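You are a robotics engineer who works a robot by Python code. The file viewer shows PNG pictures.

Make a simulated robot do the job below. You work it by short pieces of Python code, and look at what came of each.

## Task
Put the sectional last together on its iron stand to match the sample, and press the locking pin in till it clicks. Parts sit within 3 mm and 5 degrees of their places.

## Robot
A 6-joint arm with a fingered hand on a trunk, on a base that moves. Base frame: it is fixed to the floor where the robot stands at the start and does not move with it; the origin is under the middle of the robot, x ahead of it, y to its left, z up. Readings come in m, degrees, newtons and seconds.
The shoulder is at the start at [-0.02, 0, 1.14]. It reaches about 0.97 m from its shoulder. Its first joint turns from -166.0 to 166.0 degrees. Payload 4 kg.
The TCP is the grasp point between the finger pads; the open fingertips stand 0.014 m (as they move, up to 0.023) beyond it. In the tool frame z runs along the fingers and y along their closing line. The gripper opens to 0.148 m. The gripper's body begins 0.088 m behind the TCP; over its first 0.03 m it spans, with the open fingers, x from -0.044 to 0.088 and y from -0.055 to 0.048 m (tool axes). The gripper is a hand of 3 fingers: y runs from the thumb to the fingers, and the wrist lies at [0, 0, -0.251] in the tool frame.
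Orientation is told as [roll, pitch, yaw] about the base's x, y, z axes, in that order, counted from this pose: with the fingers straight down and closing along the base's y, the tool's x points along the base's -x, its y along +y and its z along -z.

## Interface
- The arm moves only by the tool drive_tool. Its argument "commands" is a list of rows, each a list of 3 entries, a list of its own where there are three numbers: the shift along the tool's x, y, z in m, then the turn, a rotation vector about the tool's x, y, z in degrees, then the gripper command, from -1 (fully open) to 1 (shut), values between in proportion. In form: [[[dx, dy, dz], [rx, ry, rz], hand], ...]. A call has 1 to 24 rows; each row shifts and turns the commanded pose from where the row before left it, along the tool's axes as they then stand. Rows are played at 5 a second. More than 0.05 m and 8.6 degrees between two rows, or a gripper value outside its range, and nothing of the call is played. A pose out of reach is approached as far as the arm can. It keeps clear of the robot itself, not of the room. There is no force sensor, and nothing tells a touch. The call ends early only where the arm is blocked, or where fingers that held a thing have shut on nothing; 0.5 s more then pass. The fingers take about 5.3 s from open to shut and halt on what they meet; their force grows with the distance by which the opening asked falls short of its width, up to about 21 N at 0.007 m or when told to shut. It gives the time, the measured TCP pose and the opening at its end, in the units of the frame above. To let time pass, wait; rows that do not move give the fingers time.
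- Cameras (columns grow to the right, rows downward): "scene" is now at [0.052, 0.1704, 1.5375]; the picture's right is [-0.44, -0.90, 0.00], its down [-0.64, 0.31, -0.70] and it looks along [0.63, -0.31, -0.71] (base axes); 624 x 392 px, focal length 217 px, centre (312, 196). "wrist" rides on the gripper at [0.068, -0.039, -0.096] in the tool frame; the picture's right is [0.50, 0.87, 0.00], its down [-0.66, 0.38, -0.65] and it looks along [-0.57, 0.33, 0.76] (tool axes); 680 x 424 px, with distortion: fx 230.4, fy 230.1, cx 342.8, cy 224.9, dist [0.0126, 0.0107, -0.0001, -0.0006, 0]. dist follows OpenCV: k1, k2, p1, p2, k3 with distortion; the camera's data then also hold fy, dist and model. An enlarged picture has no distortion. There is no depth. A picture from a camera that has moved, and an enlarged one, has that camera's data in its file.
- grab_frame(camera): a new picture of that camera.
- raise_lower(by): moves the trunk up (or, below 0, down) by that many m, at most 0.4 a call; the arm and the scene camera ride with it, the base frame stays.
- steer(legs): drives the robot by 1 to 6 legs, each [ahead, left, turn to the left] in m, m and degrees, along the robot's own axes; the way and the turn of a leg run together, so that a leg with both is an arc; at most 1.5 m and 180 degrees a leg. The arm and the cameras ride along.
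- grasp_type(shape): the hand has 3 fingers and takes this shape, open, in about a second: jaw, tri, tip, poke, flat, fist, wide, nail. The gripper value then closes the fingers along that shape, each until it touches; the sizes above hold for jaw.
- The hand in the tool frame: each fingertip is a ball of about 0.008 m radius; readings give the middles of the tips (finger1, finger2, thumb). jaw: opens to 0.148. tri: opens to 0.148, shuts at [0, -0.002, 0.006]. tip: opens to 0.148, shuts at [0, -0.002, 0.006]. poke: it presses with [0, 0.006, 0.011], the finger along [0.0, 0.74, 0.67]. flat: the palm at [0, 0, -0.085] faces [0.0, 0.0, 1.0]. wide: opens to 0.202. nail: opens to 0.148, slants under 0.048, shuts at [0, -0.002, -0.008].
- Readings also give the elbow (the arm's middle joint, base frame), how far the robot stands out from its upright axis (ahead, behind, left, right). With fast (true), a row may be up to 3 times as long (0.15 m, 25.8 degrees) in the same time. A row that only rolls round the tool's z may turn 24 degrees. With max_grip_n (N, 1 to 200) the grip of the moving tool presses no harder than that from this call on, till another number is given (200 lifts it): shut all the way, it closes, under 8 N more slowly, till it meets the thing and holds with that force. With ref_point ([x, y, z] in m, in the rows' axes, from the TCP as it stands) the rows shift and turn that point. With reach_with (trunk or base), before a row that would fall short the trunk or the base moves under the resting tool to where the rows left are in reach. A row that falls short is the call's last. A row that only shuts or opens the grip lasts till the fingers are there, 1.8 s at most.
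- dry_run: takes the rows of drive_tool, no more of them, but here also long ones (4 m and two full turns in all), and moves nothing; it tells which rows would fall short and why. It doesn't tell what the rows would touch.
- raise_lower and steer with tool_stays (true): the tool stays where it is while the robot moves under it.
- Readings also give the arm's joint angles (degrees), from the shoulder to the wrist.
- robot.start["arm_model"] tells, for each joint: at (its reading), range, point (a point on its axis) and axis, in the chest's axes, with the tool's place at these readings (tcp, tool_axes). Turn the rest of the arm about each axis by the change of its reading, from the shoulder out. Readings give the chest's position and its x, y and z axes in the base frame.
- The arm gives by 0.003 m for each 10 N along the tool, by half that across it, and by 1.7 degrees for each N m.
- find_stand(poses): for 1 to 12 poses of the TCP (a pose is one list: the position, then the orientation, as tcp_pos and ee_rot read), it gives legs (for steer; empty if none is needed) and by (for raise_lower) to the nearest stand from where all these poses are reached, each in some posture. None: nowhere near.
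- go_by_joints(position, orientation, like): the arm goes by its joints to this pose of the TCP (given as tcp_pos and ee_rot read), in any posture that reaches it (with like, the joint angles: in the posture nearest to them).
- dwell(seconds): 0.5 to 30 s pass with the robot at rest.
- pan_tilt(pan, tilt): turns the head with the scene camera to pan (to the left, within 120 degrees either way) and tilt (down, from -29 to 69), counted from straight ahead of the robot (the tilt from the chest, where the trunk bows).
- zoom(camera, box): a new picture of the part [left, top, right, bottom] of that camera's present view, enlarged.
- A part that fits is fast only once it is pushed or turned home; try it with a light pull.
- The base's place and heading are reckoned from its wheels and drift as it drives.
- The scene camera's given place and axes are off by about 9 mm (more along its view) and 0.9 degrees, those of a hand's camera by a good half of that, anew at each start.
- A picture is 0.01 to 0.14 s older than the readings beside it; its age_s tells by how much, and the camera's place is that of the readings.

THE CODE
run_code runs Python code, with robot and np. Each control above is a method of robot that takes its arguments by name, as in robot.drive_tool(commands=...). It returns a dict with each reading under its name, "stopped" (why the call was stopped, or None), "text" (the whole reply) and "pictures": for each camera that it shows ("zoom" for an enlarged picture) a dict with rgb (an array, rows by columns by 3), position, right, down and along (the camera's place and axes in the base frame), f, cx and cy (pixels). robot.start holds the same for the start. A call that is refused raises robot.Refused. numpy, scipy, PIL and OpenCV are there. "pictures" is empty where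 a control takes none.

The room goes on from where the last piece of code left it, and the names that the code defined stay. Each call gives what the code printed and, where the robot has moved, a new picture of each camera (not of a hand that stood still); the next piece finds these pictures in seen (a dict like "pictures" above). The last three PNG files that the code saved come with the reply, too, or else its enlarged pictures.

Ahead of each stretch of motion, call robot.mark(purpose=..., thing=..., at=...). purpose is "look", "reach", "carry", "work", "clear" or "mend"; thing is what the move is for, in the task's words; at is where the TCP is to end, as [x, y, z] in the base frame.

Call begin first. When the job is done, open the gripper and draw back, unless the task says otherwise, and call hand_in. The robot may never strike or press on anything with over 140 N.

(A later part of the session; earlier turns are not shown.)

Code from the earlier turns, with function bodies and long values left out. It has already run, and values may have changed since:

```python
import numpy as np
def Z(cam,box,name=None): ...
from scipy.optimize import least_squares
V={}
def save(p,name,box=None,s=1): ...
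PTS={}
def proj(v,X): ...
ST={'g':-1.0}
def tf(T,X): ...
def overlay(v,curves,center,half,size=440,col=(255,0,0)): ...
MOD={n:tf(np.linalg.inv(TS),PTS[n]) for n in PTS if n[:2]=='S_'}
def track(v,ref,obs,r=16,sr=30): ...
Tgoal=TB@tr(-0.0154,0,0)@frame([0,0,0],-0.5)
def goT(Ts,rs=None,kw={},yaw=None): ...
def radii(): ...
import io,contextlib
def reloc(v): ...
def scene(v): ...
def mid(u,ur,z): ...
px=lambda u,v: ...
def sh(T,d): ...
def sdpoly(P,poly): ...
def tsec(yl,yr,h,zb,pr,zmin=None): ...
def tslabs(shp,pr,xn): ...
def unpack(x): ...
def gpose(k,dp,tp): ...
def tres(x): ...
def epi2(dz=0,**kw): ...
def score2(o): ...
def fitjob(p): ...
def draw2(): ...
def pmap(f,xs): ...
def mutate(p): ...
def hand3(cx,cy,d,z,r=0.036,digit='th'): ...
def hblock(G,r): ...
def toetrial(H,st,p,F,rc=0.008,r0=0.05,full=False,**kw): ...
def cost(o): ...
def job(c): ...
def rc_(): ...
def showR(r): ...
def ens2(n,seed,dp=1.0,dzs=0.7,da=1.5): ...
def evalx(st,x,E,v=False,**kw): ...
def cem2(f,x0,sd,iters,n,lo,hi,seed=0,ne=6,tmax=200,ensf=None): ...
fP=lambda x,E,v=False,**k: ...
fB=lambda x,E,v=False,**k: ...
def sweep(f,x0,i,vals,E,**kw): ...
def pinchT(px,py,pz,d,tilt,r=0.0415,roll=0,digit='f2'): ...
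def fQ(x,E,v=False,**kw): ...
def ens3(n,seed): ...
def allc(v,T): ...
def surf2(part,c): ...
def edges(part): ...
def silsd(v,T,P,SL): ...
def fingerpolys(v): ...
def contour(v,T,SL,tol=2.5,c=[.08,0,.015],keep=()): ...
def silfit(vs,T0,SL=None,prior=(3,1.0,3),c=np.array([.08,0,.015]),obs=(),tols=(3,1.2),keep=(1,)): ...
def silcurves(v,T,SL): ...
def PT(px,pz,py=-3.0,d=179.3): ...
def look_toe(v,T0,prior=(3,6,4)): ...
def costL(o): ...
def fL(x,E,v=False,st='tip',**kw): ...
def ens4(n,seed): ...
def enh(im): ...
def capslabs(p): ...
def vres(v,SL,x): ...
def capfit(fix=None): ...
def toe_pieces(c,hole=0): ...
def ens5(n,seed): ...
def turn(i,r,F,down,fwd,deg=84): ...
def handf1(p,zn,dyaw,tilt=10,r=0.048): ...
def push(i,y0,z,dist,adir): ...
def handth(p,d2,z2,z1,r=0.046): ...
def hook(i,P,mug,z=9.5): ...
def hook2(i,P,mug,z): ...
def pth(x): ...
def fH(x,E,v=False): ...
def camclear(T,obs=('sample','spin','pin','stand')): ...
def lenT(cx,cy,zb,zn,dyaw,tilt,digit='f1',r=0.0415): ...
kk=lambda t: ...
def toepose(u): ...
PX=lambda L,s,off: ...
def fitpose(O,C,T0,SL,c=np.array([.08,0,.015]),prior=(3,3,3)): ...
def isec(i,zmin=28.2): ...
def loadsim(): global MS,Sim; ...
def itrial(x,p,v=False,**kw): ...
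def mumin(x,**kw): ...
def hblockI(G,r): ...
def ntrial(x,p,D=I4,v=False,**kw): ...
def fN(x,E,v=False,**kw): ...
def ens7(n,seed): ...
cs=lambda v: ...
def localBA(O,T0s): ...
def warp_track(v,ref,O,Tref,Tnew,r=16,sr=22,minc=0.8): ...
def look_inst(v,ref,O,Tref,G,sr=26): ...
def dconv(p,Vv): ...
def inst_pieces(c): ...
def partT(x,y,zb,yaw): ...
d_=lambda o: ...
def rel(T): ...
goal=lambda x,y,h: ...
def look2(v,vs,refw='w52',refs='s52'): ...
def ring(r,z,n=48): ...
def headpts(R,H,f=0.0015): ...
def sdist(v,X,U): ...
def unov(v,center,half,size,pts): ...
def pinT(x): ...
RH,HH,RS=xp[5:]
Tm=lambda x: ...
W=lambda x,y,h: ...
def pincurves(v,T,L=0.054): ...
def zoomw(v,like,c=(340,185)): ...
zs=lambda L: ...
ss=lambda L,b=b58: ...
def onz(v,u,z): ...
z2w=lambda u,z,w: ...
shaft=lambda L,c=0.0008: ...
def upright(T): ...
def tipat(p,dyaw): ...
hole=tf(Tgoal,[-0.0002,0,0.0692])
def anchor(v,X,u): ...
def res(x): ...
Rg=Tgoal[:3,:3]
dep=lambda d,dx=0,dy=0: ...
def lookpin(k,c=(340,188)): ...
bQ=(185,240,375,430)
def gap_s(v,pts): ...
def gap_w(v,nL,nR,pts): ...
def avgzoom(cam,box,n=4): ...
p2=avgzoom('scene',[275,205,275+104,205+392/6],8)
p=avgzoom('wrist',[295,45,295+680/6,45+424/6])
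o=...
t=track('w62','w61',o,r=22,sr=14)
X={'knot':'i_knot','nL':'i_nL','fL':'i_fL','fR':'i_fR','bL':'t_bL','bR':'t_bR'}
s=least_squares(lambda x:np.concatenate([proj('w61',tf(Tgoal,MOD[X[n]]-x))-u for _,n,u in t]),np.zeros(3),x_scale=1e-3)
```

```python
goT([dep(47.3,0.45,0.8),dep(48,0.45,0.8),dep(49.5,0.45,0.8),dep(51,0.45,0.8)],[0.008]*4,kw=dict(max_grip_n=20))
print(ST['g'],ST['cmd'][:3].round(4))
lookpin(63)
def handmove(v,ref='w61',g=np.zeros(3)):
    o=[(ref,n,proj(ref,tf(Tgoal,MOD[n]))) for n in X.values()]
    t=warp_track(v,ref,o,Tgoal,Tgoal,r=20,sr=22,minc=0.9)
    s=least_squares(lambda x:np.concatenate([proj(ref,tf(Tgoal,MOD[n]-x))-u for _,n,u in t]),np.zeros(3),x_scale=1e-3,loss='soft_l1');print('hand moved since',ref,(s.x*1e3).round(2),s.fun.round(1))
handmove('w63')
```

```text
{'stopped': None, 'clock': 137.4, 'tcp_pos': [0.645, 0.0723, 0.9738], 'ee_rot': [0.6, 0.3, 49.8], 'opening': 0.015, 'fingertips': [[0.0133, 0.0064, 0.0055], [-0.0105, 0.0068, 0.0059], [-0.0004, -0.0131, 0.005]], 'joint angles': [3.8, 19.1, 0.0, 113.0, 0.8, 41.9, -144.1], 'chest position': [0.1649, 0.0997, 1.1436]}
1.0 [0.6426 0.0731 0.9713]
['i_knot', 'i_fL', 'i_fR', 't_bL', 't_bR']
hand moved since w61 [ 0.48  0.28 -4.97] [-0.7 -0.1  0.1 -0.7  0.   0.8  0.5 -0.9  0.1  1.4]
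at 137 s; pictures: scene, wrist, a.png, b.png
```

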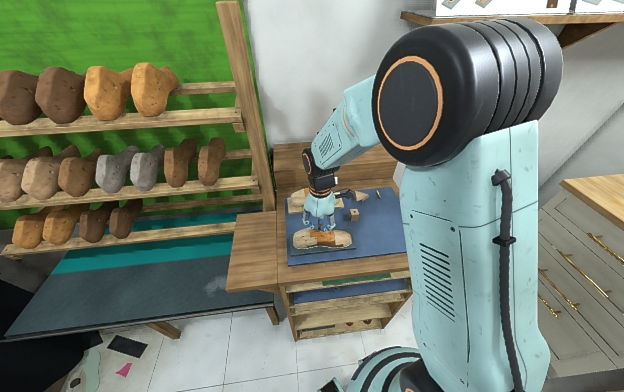

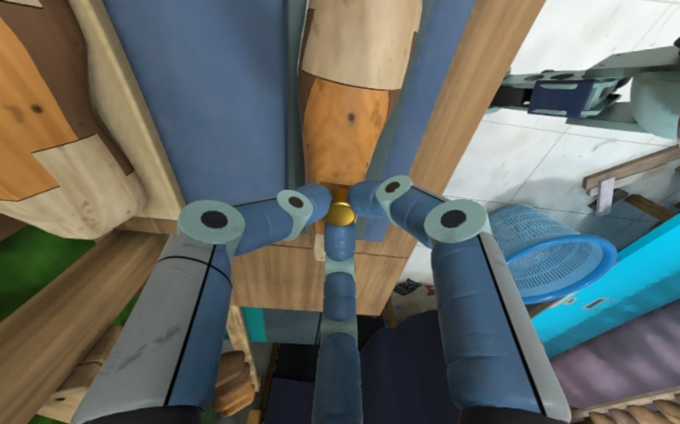

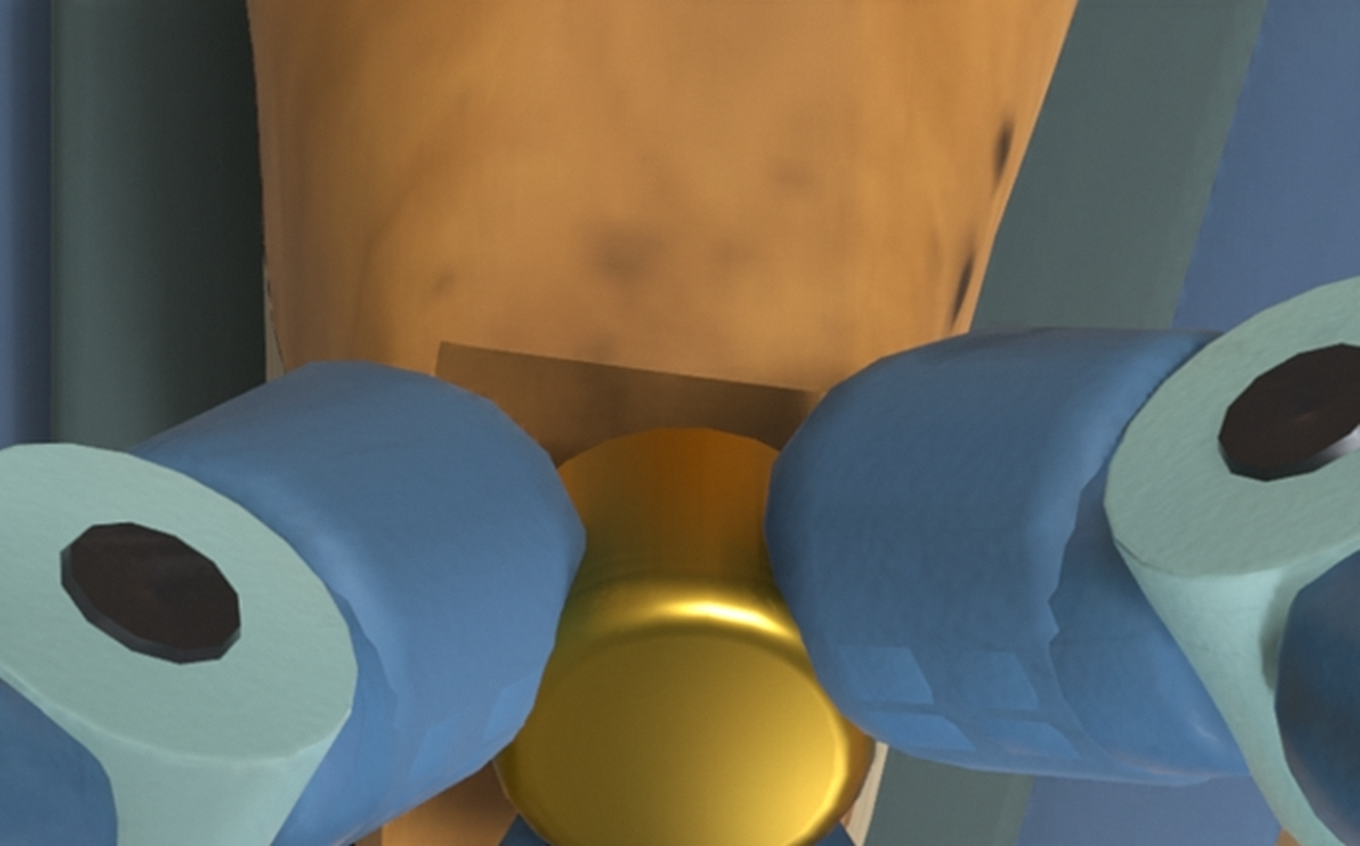

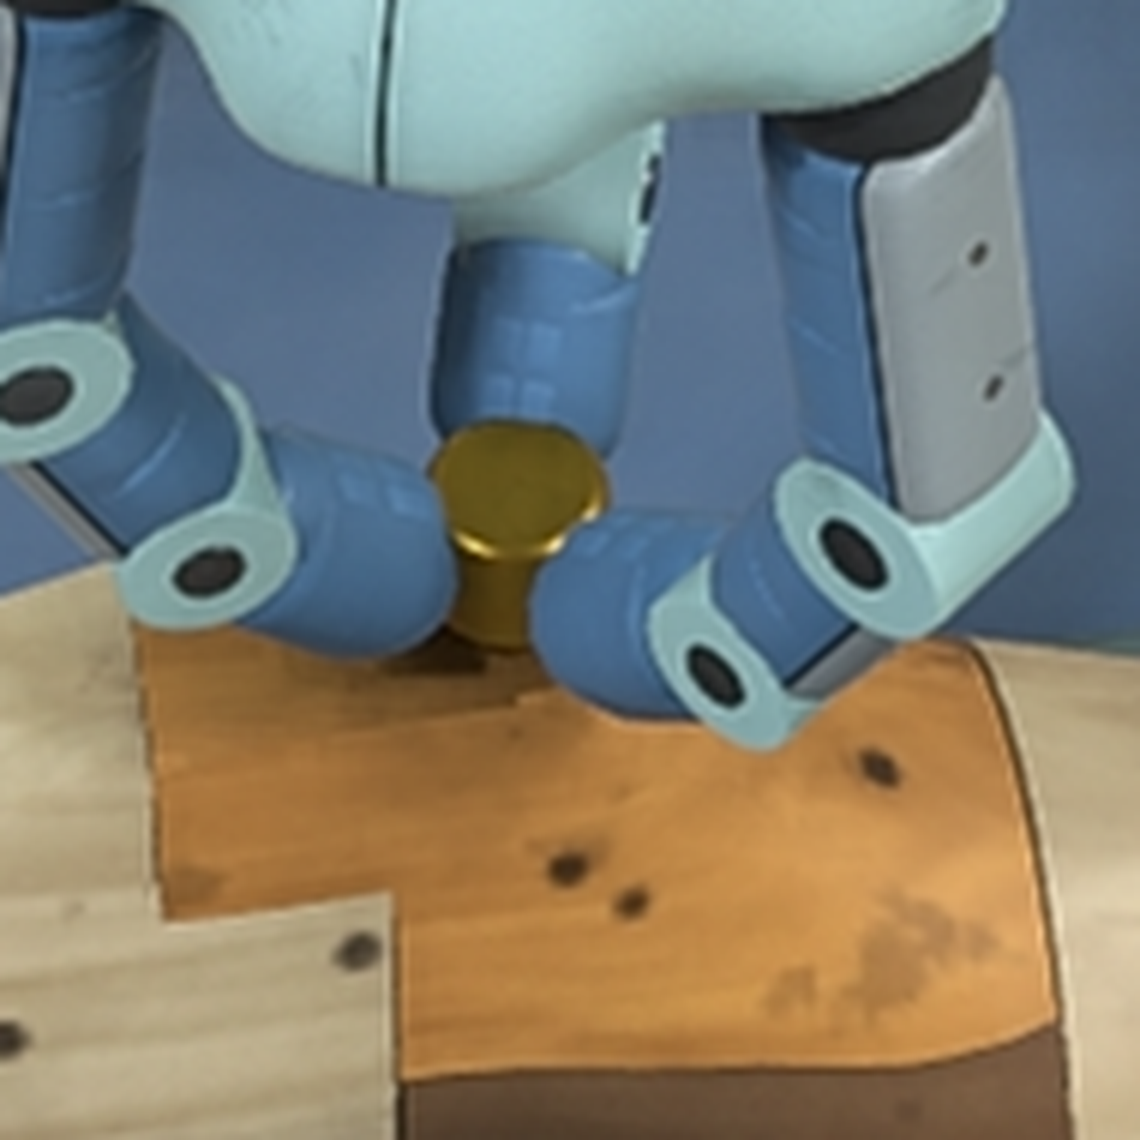

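```python
goT([dep(d,0.4,0.8) for d in(53,55.5,58,60,61.5)])
print(ST['cmd'][:3].round(4))
lookpin(64)
def handmove(v,dz,ref='w61'):
    o=[(ref,n,proj(ref,tf(Tgoal,MOD[n]))) for n in X.values()]
    t=warp_track(v,ref,o,Tgoal,Tgoal,r=20,sr=22,minc=0.9)
    s=least_squares(lambda x:np.concatenate([proj(ref,tf(Tgoal,MOD[n]-x))-u for _,n,u in t]),np.zeros(3),x_scale=1e-3,loss='soft_l1');print('hand moved since',ref,(s.x*1e3).round(2),s.fun.round(1))
handmove('w64',0)
```

```text
{'stopped': None, 'clock': 138.8, 'tcp_pos': [0.6444, 0.0722, 0.9682], 'ee_rot': [0.5, 0.2, 50.0], 'opening': 0.0155, 'fingertips': [[0.0133, 0.0064, 0.0055], [-0.0101, 0.0055, 0.0043], [-0.0004, -0.0131, 0.005]], 'joint angles': [3.8, 19.9, 0.0, 113.2, 0.9, 40.8, -144.2], 'chest position': [0.1643, 0.0997, 1.1436]}
[0.6426 0.0732 0.9608]
['i_knot', 'i_fL', 'i_fR', 't_bL', 't_bR']
hand moved since w61 [  0.2    0.87 -12.37] [-0.4  0.   0.4 -0.6 -0.   0.7  0.  -0.8 -0.1  0.9]
at 139 s; pictures: scene, wrist, a.png, b.png
```

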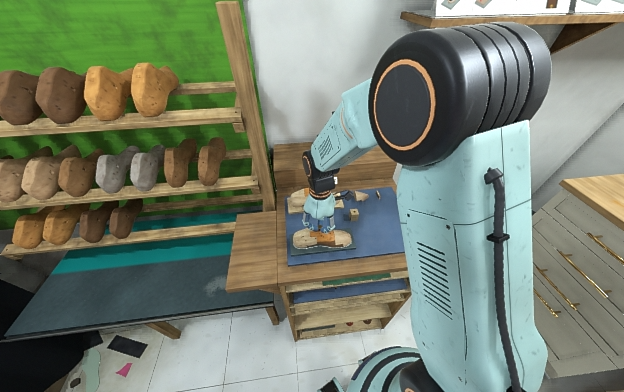

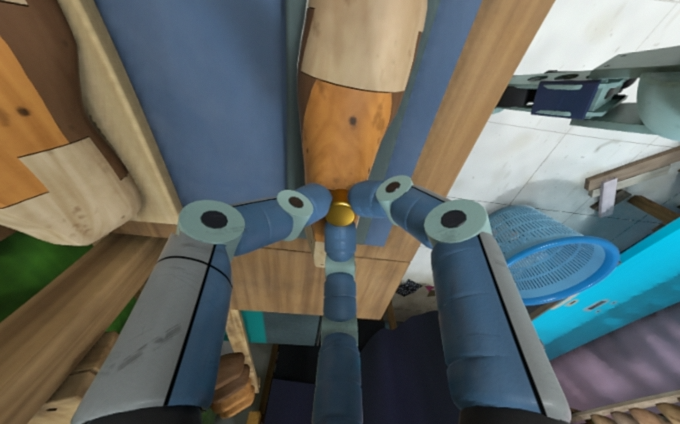

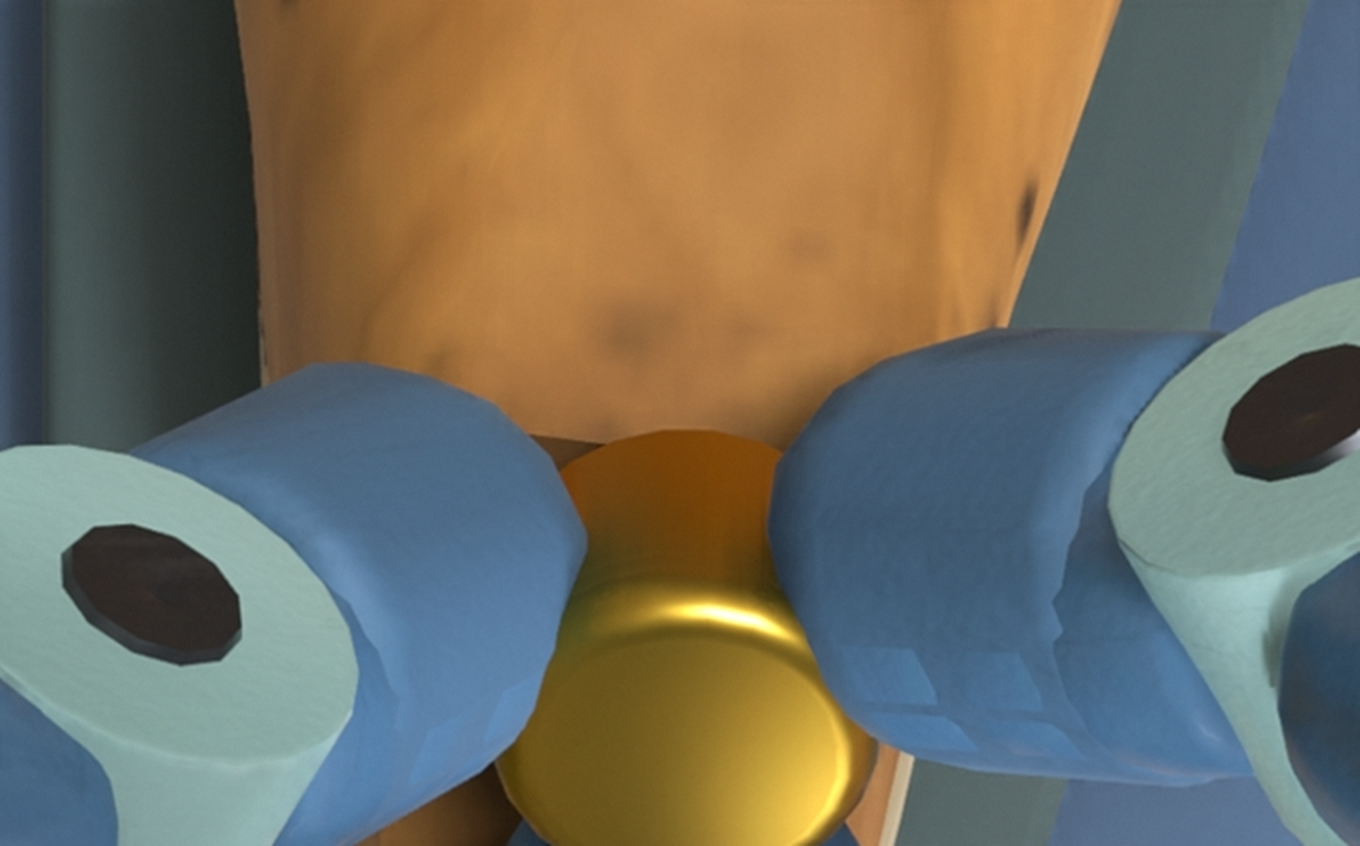

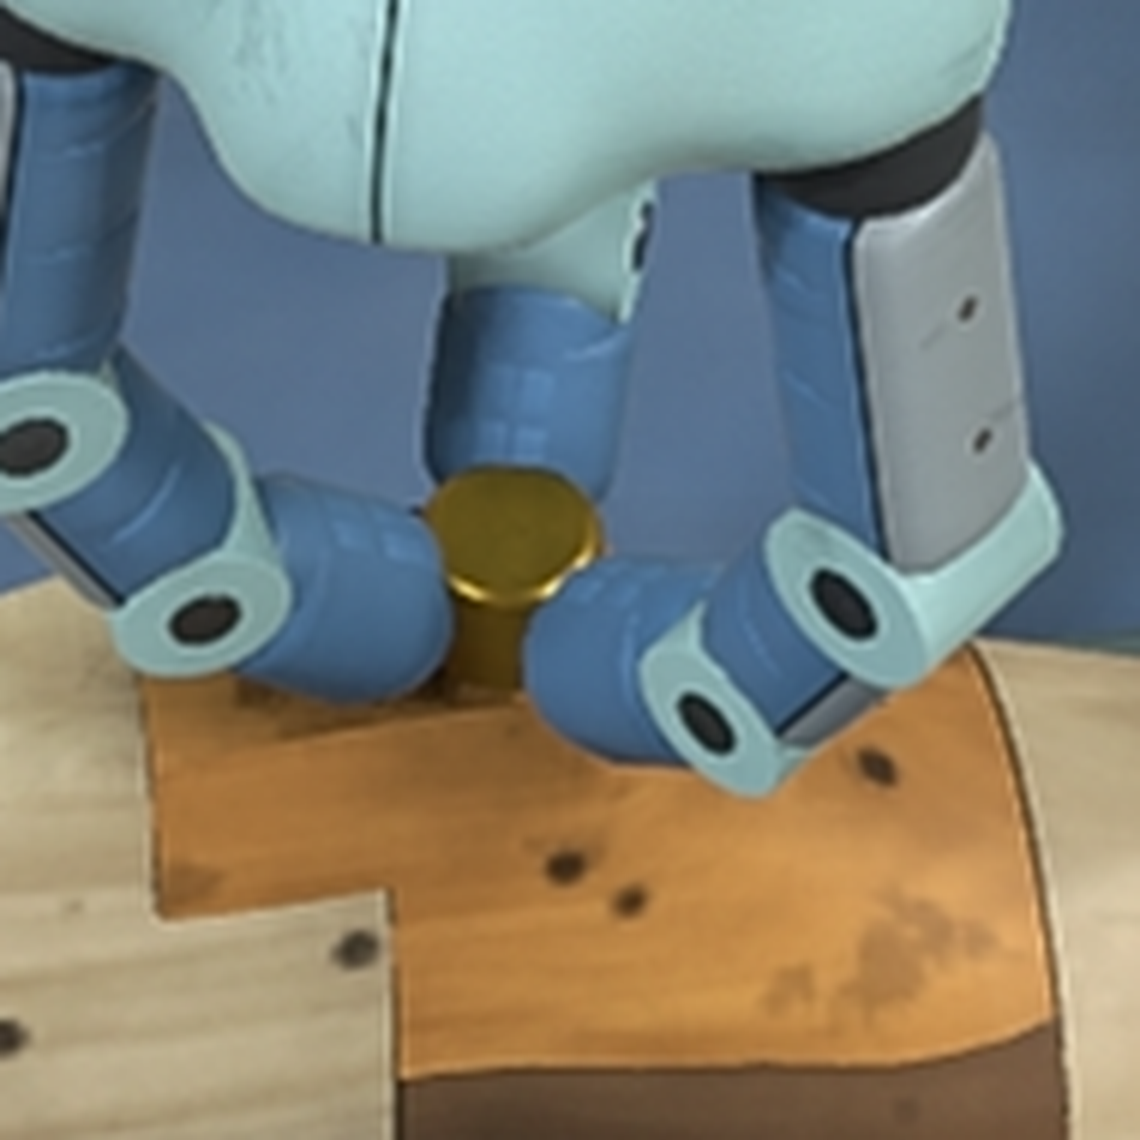

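```python
gap_s('s64',[(514,466),(450,482),(424,520),(580,490),(603,538),(480,694)])
def pin_in_w(k,pts):
    v='z%d'%k;w='w%d'%k
    o=[('w61',n,proj('w61',tf(Tgoal,MOD[n]))) for n in X.values()]
    with contextlib.redirect_stdout(io.StringIO()): t=warp_track(w,'w61',o,Tgoal,Tgoal,r=20,sr=22,minc=0.9)
    s=least_squares(lambda x:np.concatenate([proj('w61',tf(Tgoal,MOD[n]-x))-u for _,n,u in t]),np.zeros(3),x_scale=1e-3,loss='soft_l1')
    V[v]['R']=V['z61']['R'];V[v]['P']=V['z61']['P']+Rg@s.x;print('hand',(s.x*1e3).round(2))
    s=least_squares(lambda x:np.r_[sdist(v,hole+Rg@[x[3],x[0],x[1]]+headpts(RH,HH),zs(pts))-x[2],x[3]/0.00003],[0,0.014,0,0],x_scale=1e-3);print('wrist: dy %.1f gap %.1f'%(s.x[0]*1e3,(s.x[1]-HH)*1e3),s.fun.round(1))
pin_in_w(64,[(690,430),(560,469),(781,452),(496,765),(877,748),(520,815),(848,818)])
E_=lambda z:hole+(Rg@np.array([[0.0068,0.0121,0],[0.0068,-0.007,0]]).T).T
save(overlay('z64',[E_(0),hole+ring(RH,0.0007),hole+ring(RH,HH-0.001)],hole+[0,0,0.006],0.02,900),'a.png')
```

```text
knots moved px [[-0.38, -0.17], [-0.73, -0.48], [-0.66, -0.34], [-0.38, -0.33]]
scene: dx 0.2 gap -0.3 [ 0.2  0.5 -0.2  0.5  0.   1. ]
hand [  0.2    0.87 -12.37]
wrist: dy 0.1 gap -0.4 [-0.3  0.5  0.3 -0.6 -0.9  0.3  0.8  0. ]
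at 139 s; pictures: a.png
```

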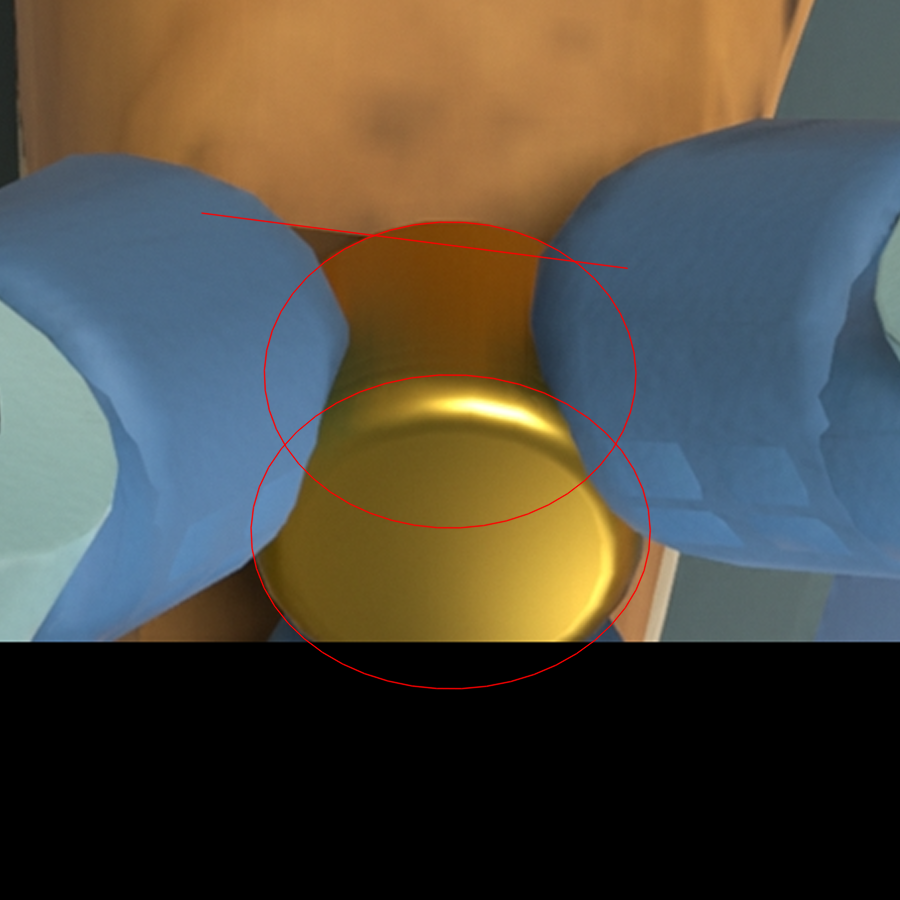

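```python
robot.mark(purpose='work',thing='locking pin',at=dep(52.8,0.3,0.7)[:3,3].tolist())
goT([dep(57,0.35,0.75),dep(54,0.3,0.7),dep(52.8,0.3,0.7)],kw=dict(max_grip_n=10))
print(ST['cmd'][:3].round(4));lookpin(65);handmove('w65',0)
o=[('s64',n,u) for n,u in zip(['knot','k4','k3','hk','j2','j1','head'],ss([(877,767),(565,866),(629,901),(356,948),(203,619),(706,722),(512,535)],bQ))]+[('s64',n,proj('s64',PTS[n])) for n in('O_k','mat_NL','box_NL','A_fR','A_tR')]
_=track('s65','s64',o,r=9,sr=8)
```

```text
{'stopped': None, 'clock': 139.7, 'tcp_pos': [0.6448, 0.0727, 0.9698], 'ee_rot': [0.7, 0.3, 50.0], 'opening': 0.0141, 'fingertips': [[0.0133, 0.0064, 0.0055], [-0.0109, 0.0054, 0.005], [-0.0002, -0.0137, 0.0049]], 'joint angles': [3.9, 19.6, 0.0, 113.2, 0.9, 41.3, -144.2], 'chest position': [0.1653, 0.0997, 1.1435]}
[0.6426 0.0733 0.9695]
['i_knot', 'i_fL', 'i_fR', 't_bL', 't_bR']
hand moved since w61 [  0.67   0.36 -10.79] [-1.  -0.3  0.  -0.8 -0.   0.9  0.5 -0.7  0.3  1.7]
knot [0.4 0.1]; k4 [0.7 0.5]; k3 [0.8 0.4]; hk [0.4 0.6]; j2 [ 0.7 -1.3]; j1 [ 1.2 -1.1]; O_k [2.8 0.9]; mat_NL [0.4 0.8]; box_NL [0.9 0.2]; A_fR [0.7 0.5]; A_tR [0.4 0.7];
at 140 s; pictures: scene, wrist, a.png, b.png
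```

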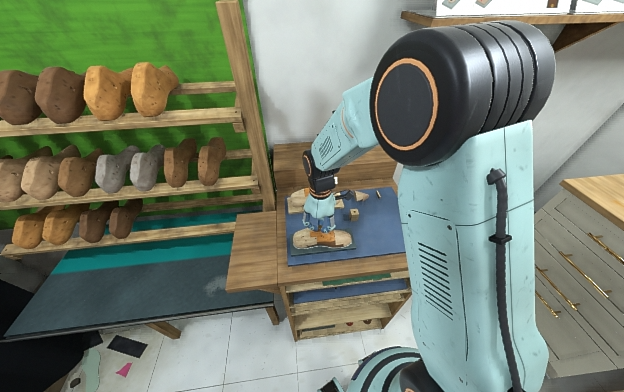

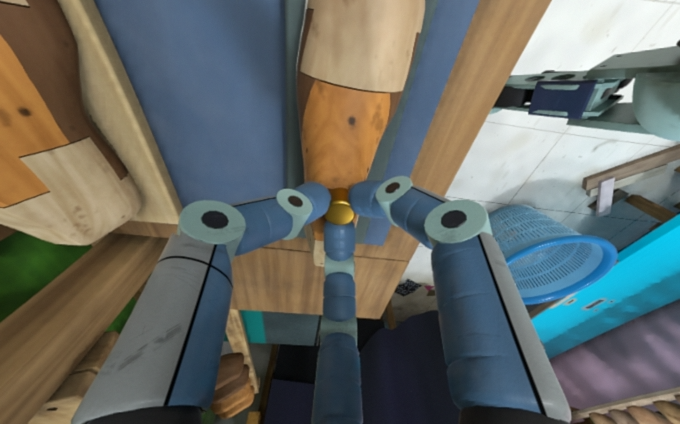

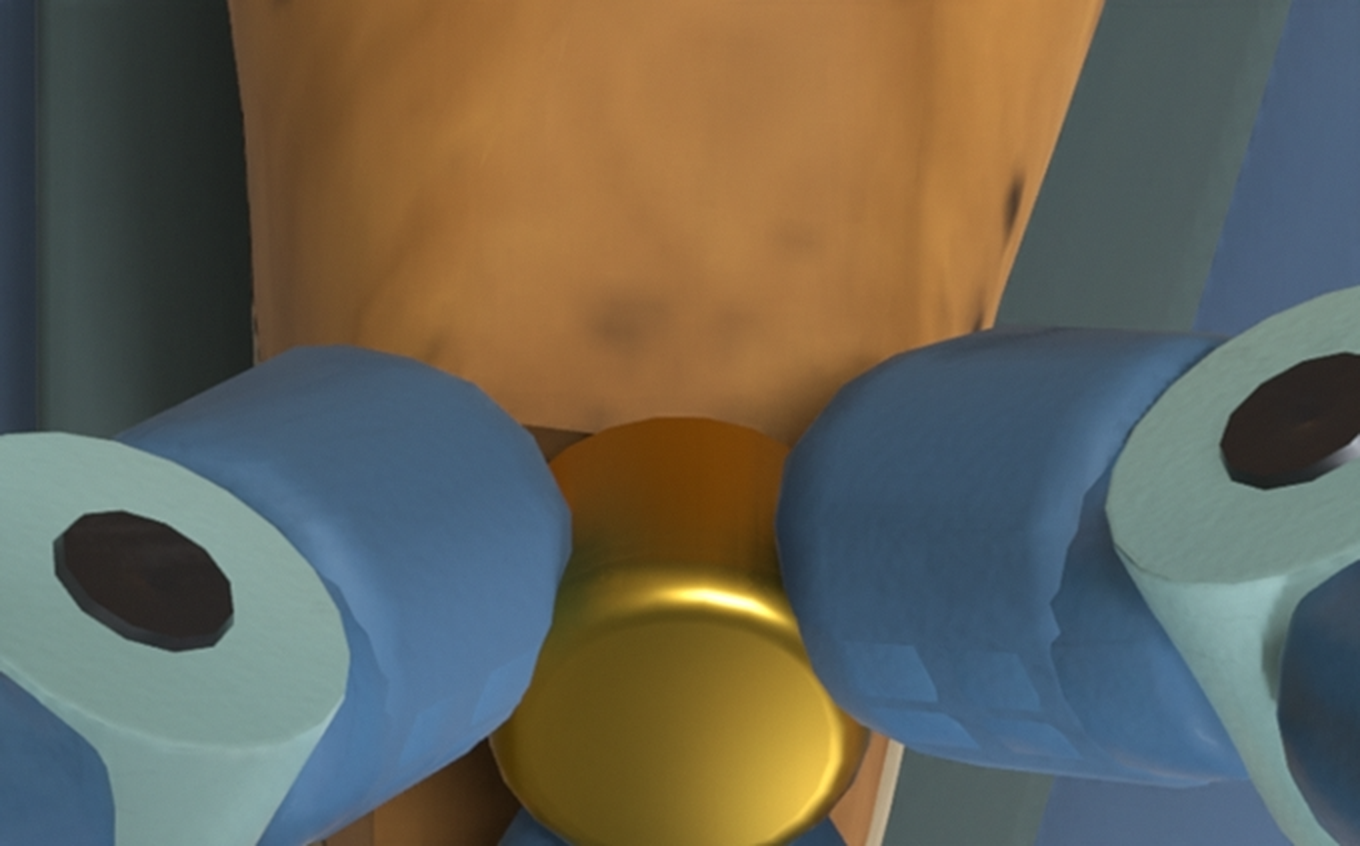

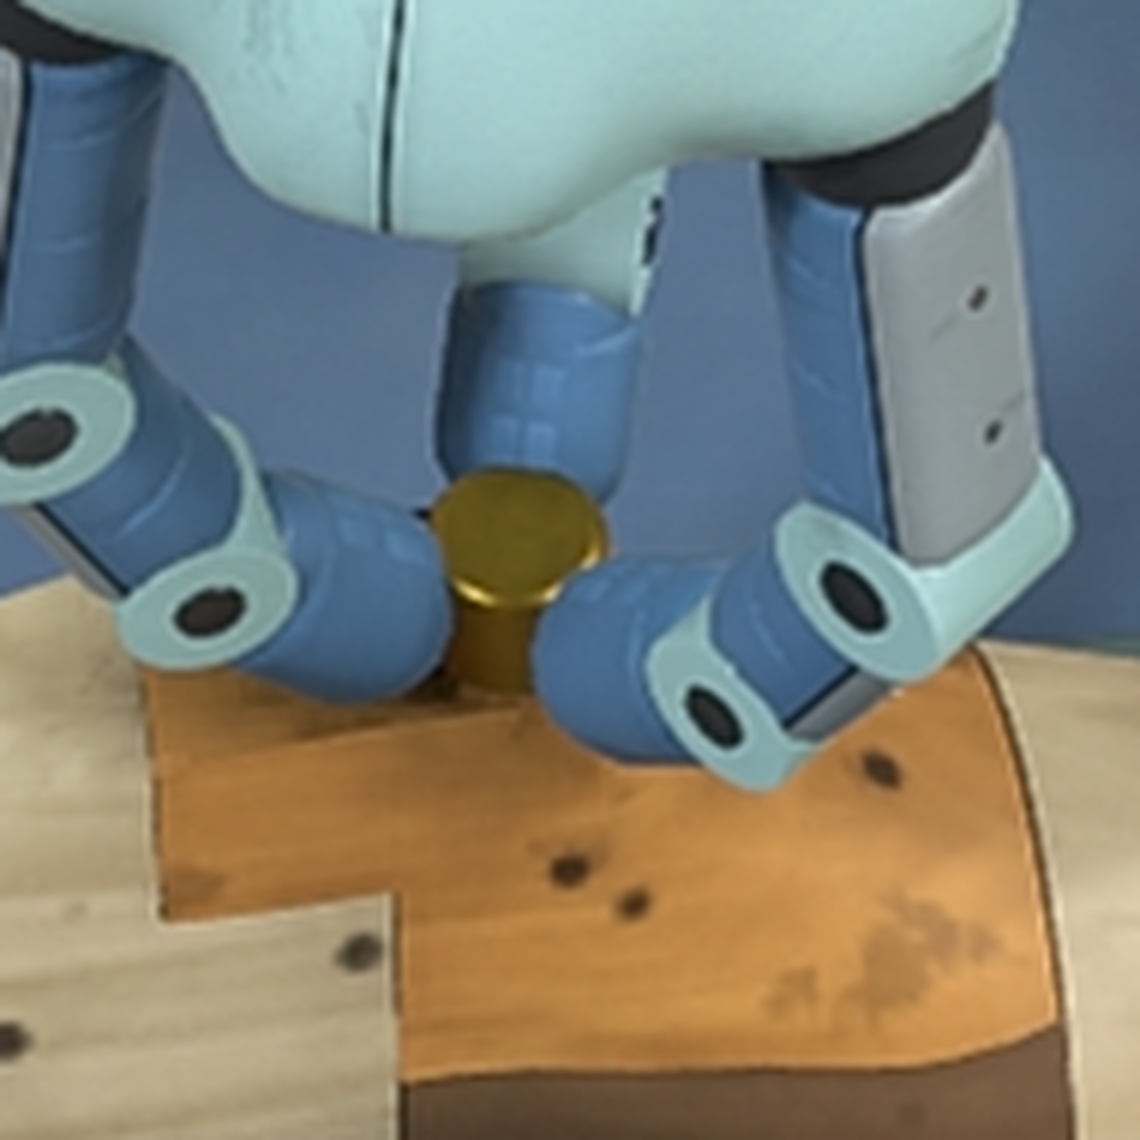

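```python
goT([dep(51.7,0.2,0.7),dep(50.7,0.2,0.7)])
print(ST['cmd'][:3].round(4));lookpin(66);handmove('w66',0)
o=[('s65',n,u) for n,u in zip(['knot','k4','k3','hk','j2','j1','head'],ss([(881,769),(569,869),(633,904),(358,951),(210,611),(713,712),(517,538)],bQ))]+[('s65',n,proj('s65',PTS[n])) for n in('O_k','mat_NL','box_NL','A_fR','A_tR')]
_=track('s66','s65',o,r=13,sr=8)
```

```text
{'stopped': None, 'clock': 140.6, 'tcp_pos': [0.6445, 0.0729, 0.9709], 'ee_rot': [0.7, 0.3, 50.0], 'opening': 0.0136, 'fingertips': [[0.0133, 0.0064, 0.0055], [-0.0109, 0.0054, 0.005], [-0.0002, -0.0137, 0.0049]], 'joint angles': [3.8, 19.3, 0.0, 113.3, 0.9, 41.5, -144.2], 'chest position': [0.1665, 0.0991, 1.1438]}
[0.6426 0.0734 0.9716]
['i_knot', 'i_fL', 'i_fR', 't_bR']
hand moved since w61 [  0.13  -0.27 -11.78] [-2.4 -1.5  0.3 -0.2  0.1  1.2  0.8  0.3]
knot [-0.  -1.4]; k4 [-0.2 -1.2]; k3 [-0.1 -1.2]; hk [-0.2 -1.2]; j2 [-0.6 -1.1]; j1 [-0.  -1.2]; head [-0.2 -1. ]; O_k [-0.7  0. ]; mat_NL [-0.   0.2]; box_NL [-0.1  0.2]; A_fR [ 0.9 -2. ]; A_tR [ 0.9 -1.7];
at 141 s; pictures: scene, wrist, a.png, b.png
```

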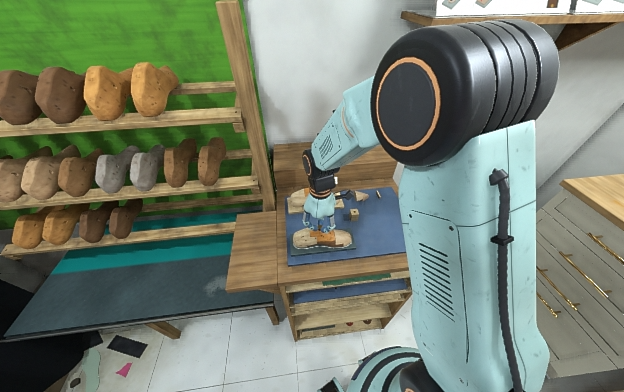

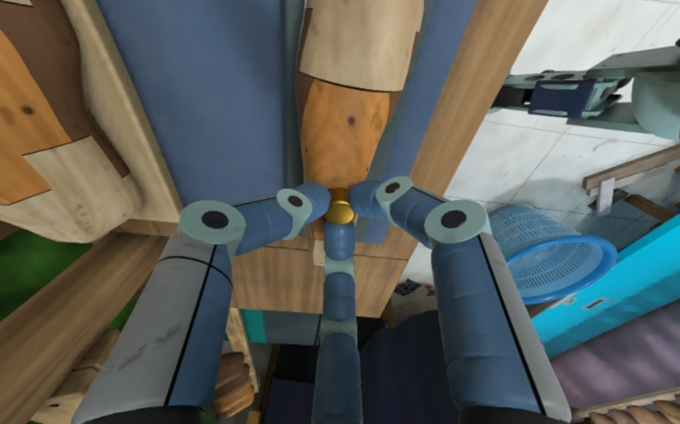

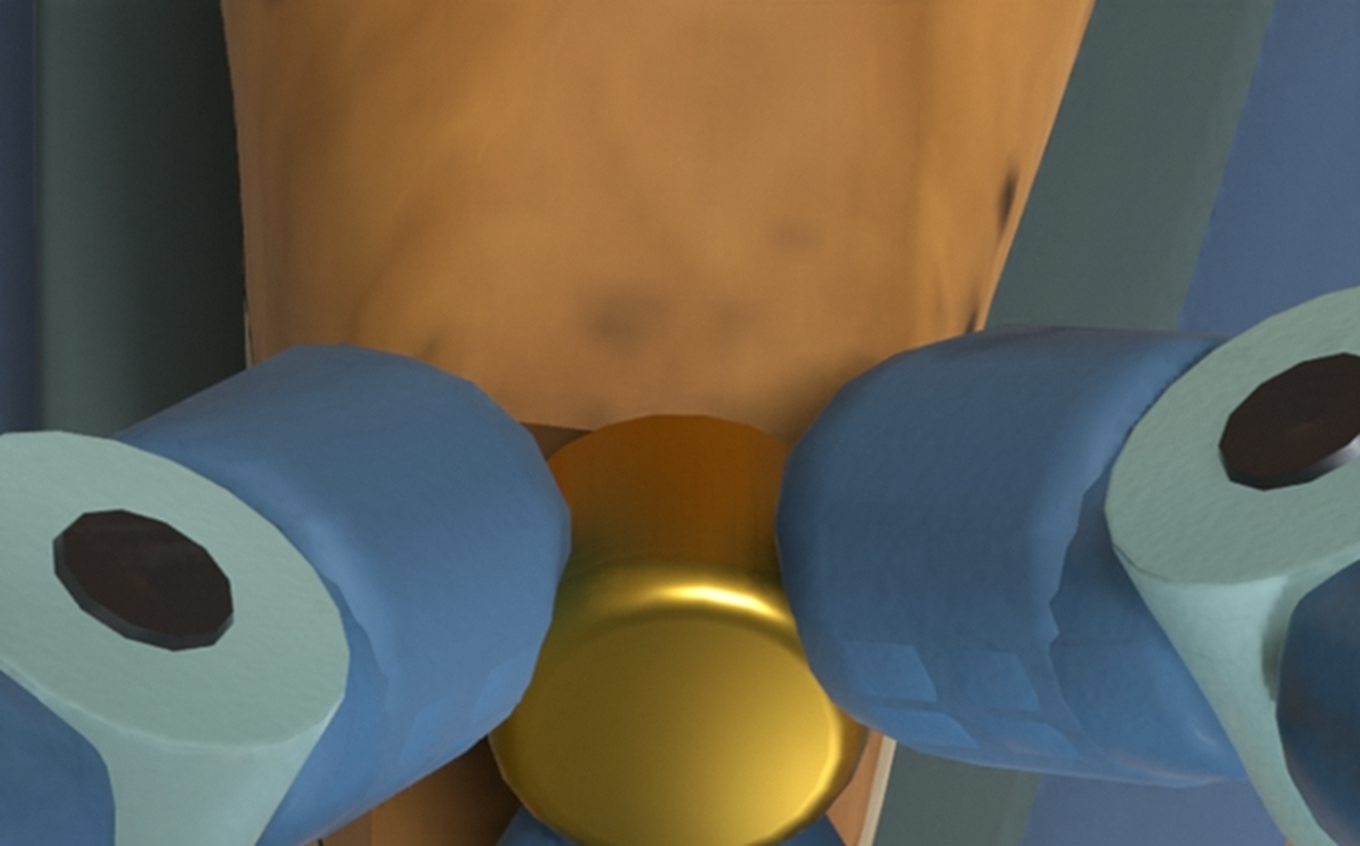

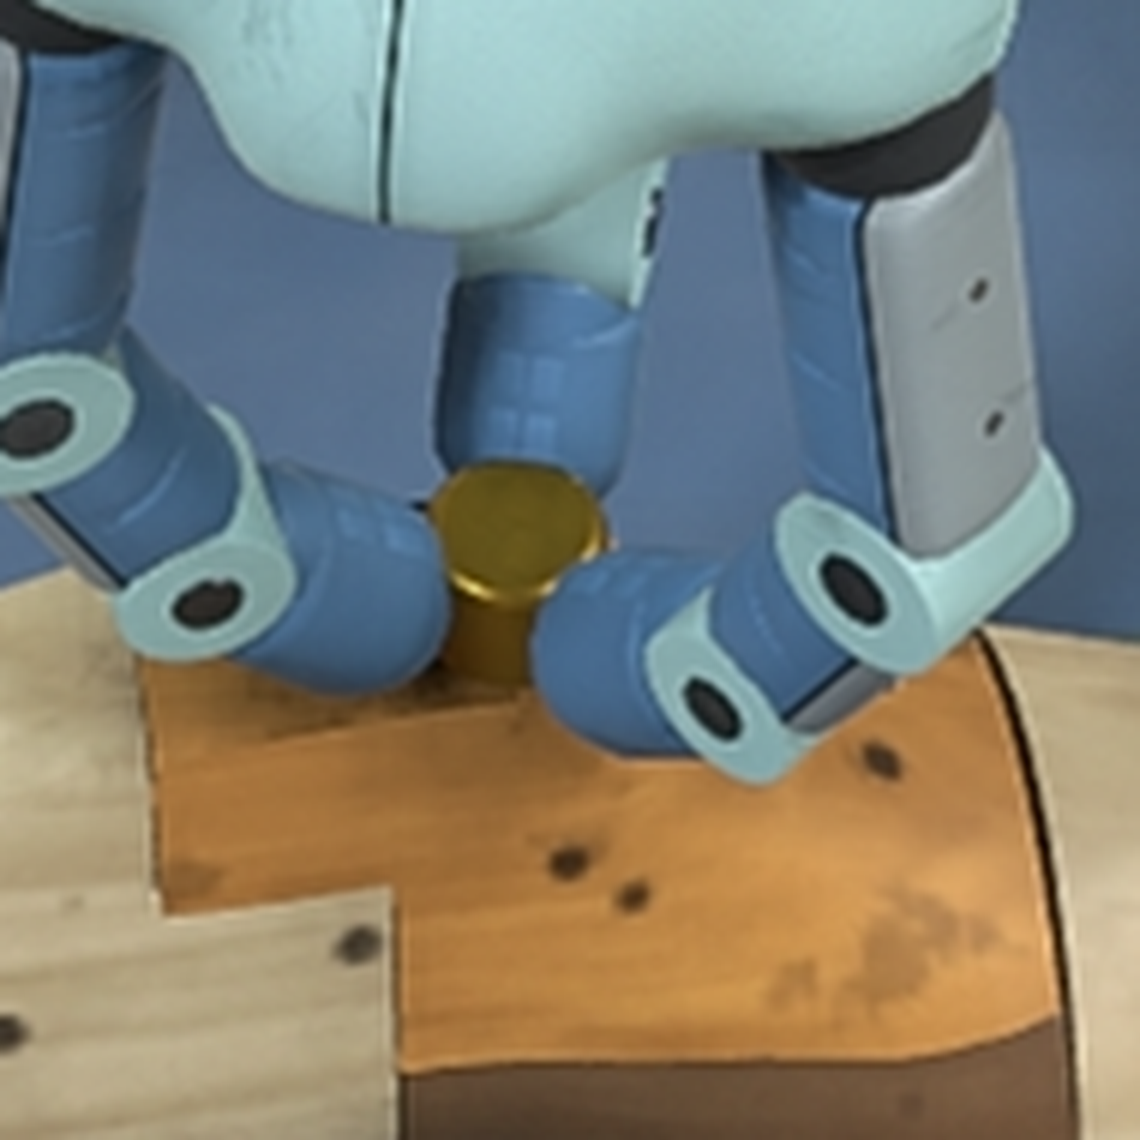

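```python
robot.mark(purpose='work',thing='locking pin',at=dep(53,0.3,0.7)[:3,3].tolist())
goT([dep(52.8,0.3,0.7),dep(55,0.3,0.7)])
lookpin(67);handmove('w67',0)
_=track('s67','s65',o,r=13,sr=8)
p=avgzoom('wrist',[295,52,295+680/6,52+424/6]);save(p,'c.png',None,2.2)
```

```text
{'stopped': None, 'clock': 141.2, 'tcp_pos': [0.6459, 0.0732, 0.97], 'ee_rot': [0.7, 0.3, 50.0], 'opening': 0.014, 'fingertips': [[0.0133, 0.0064, 0.0055], [-0.0109, 0.0054, 0.005], [-0.0002, -0.0137, 0.0049]], 'joint angles': [3.8, 19.7, 0.0, 113.2, 0.9, 41.2, -144.2], 'chest position': [0.1663, 0.099, 1.1439]}
['i_knot', 'i_fL', 'i_fR', 't_bL', 't_bR']
hand moved since w61 [  0.43   0.56 -11.13] [-0.7 -0.   0.1  0.4 -0.2 -0.1  0.1  0.3  0.7 -0.8]
knot [-0.3 -0. ]; k4 [-0.3 -0.2]; k3 [-0.3 -0.1]; hk [-0.2 -0.4]; j2 [-0.6  0.1]; j1 [-0.7 -0.1]; head [-0.5 -0.1]; O_k [-1.   0.1]; mat_NL [-0.1  0.2]; box_NL [-0.1  0.2]; A_fR [0.1 0.2]; A_tR [-0.1  0.5];
at 141 s; pictures: scene, wrist, a.png, b.png, c.png
```

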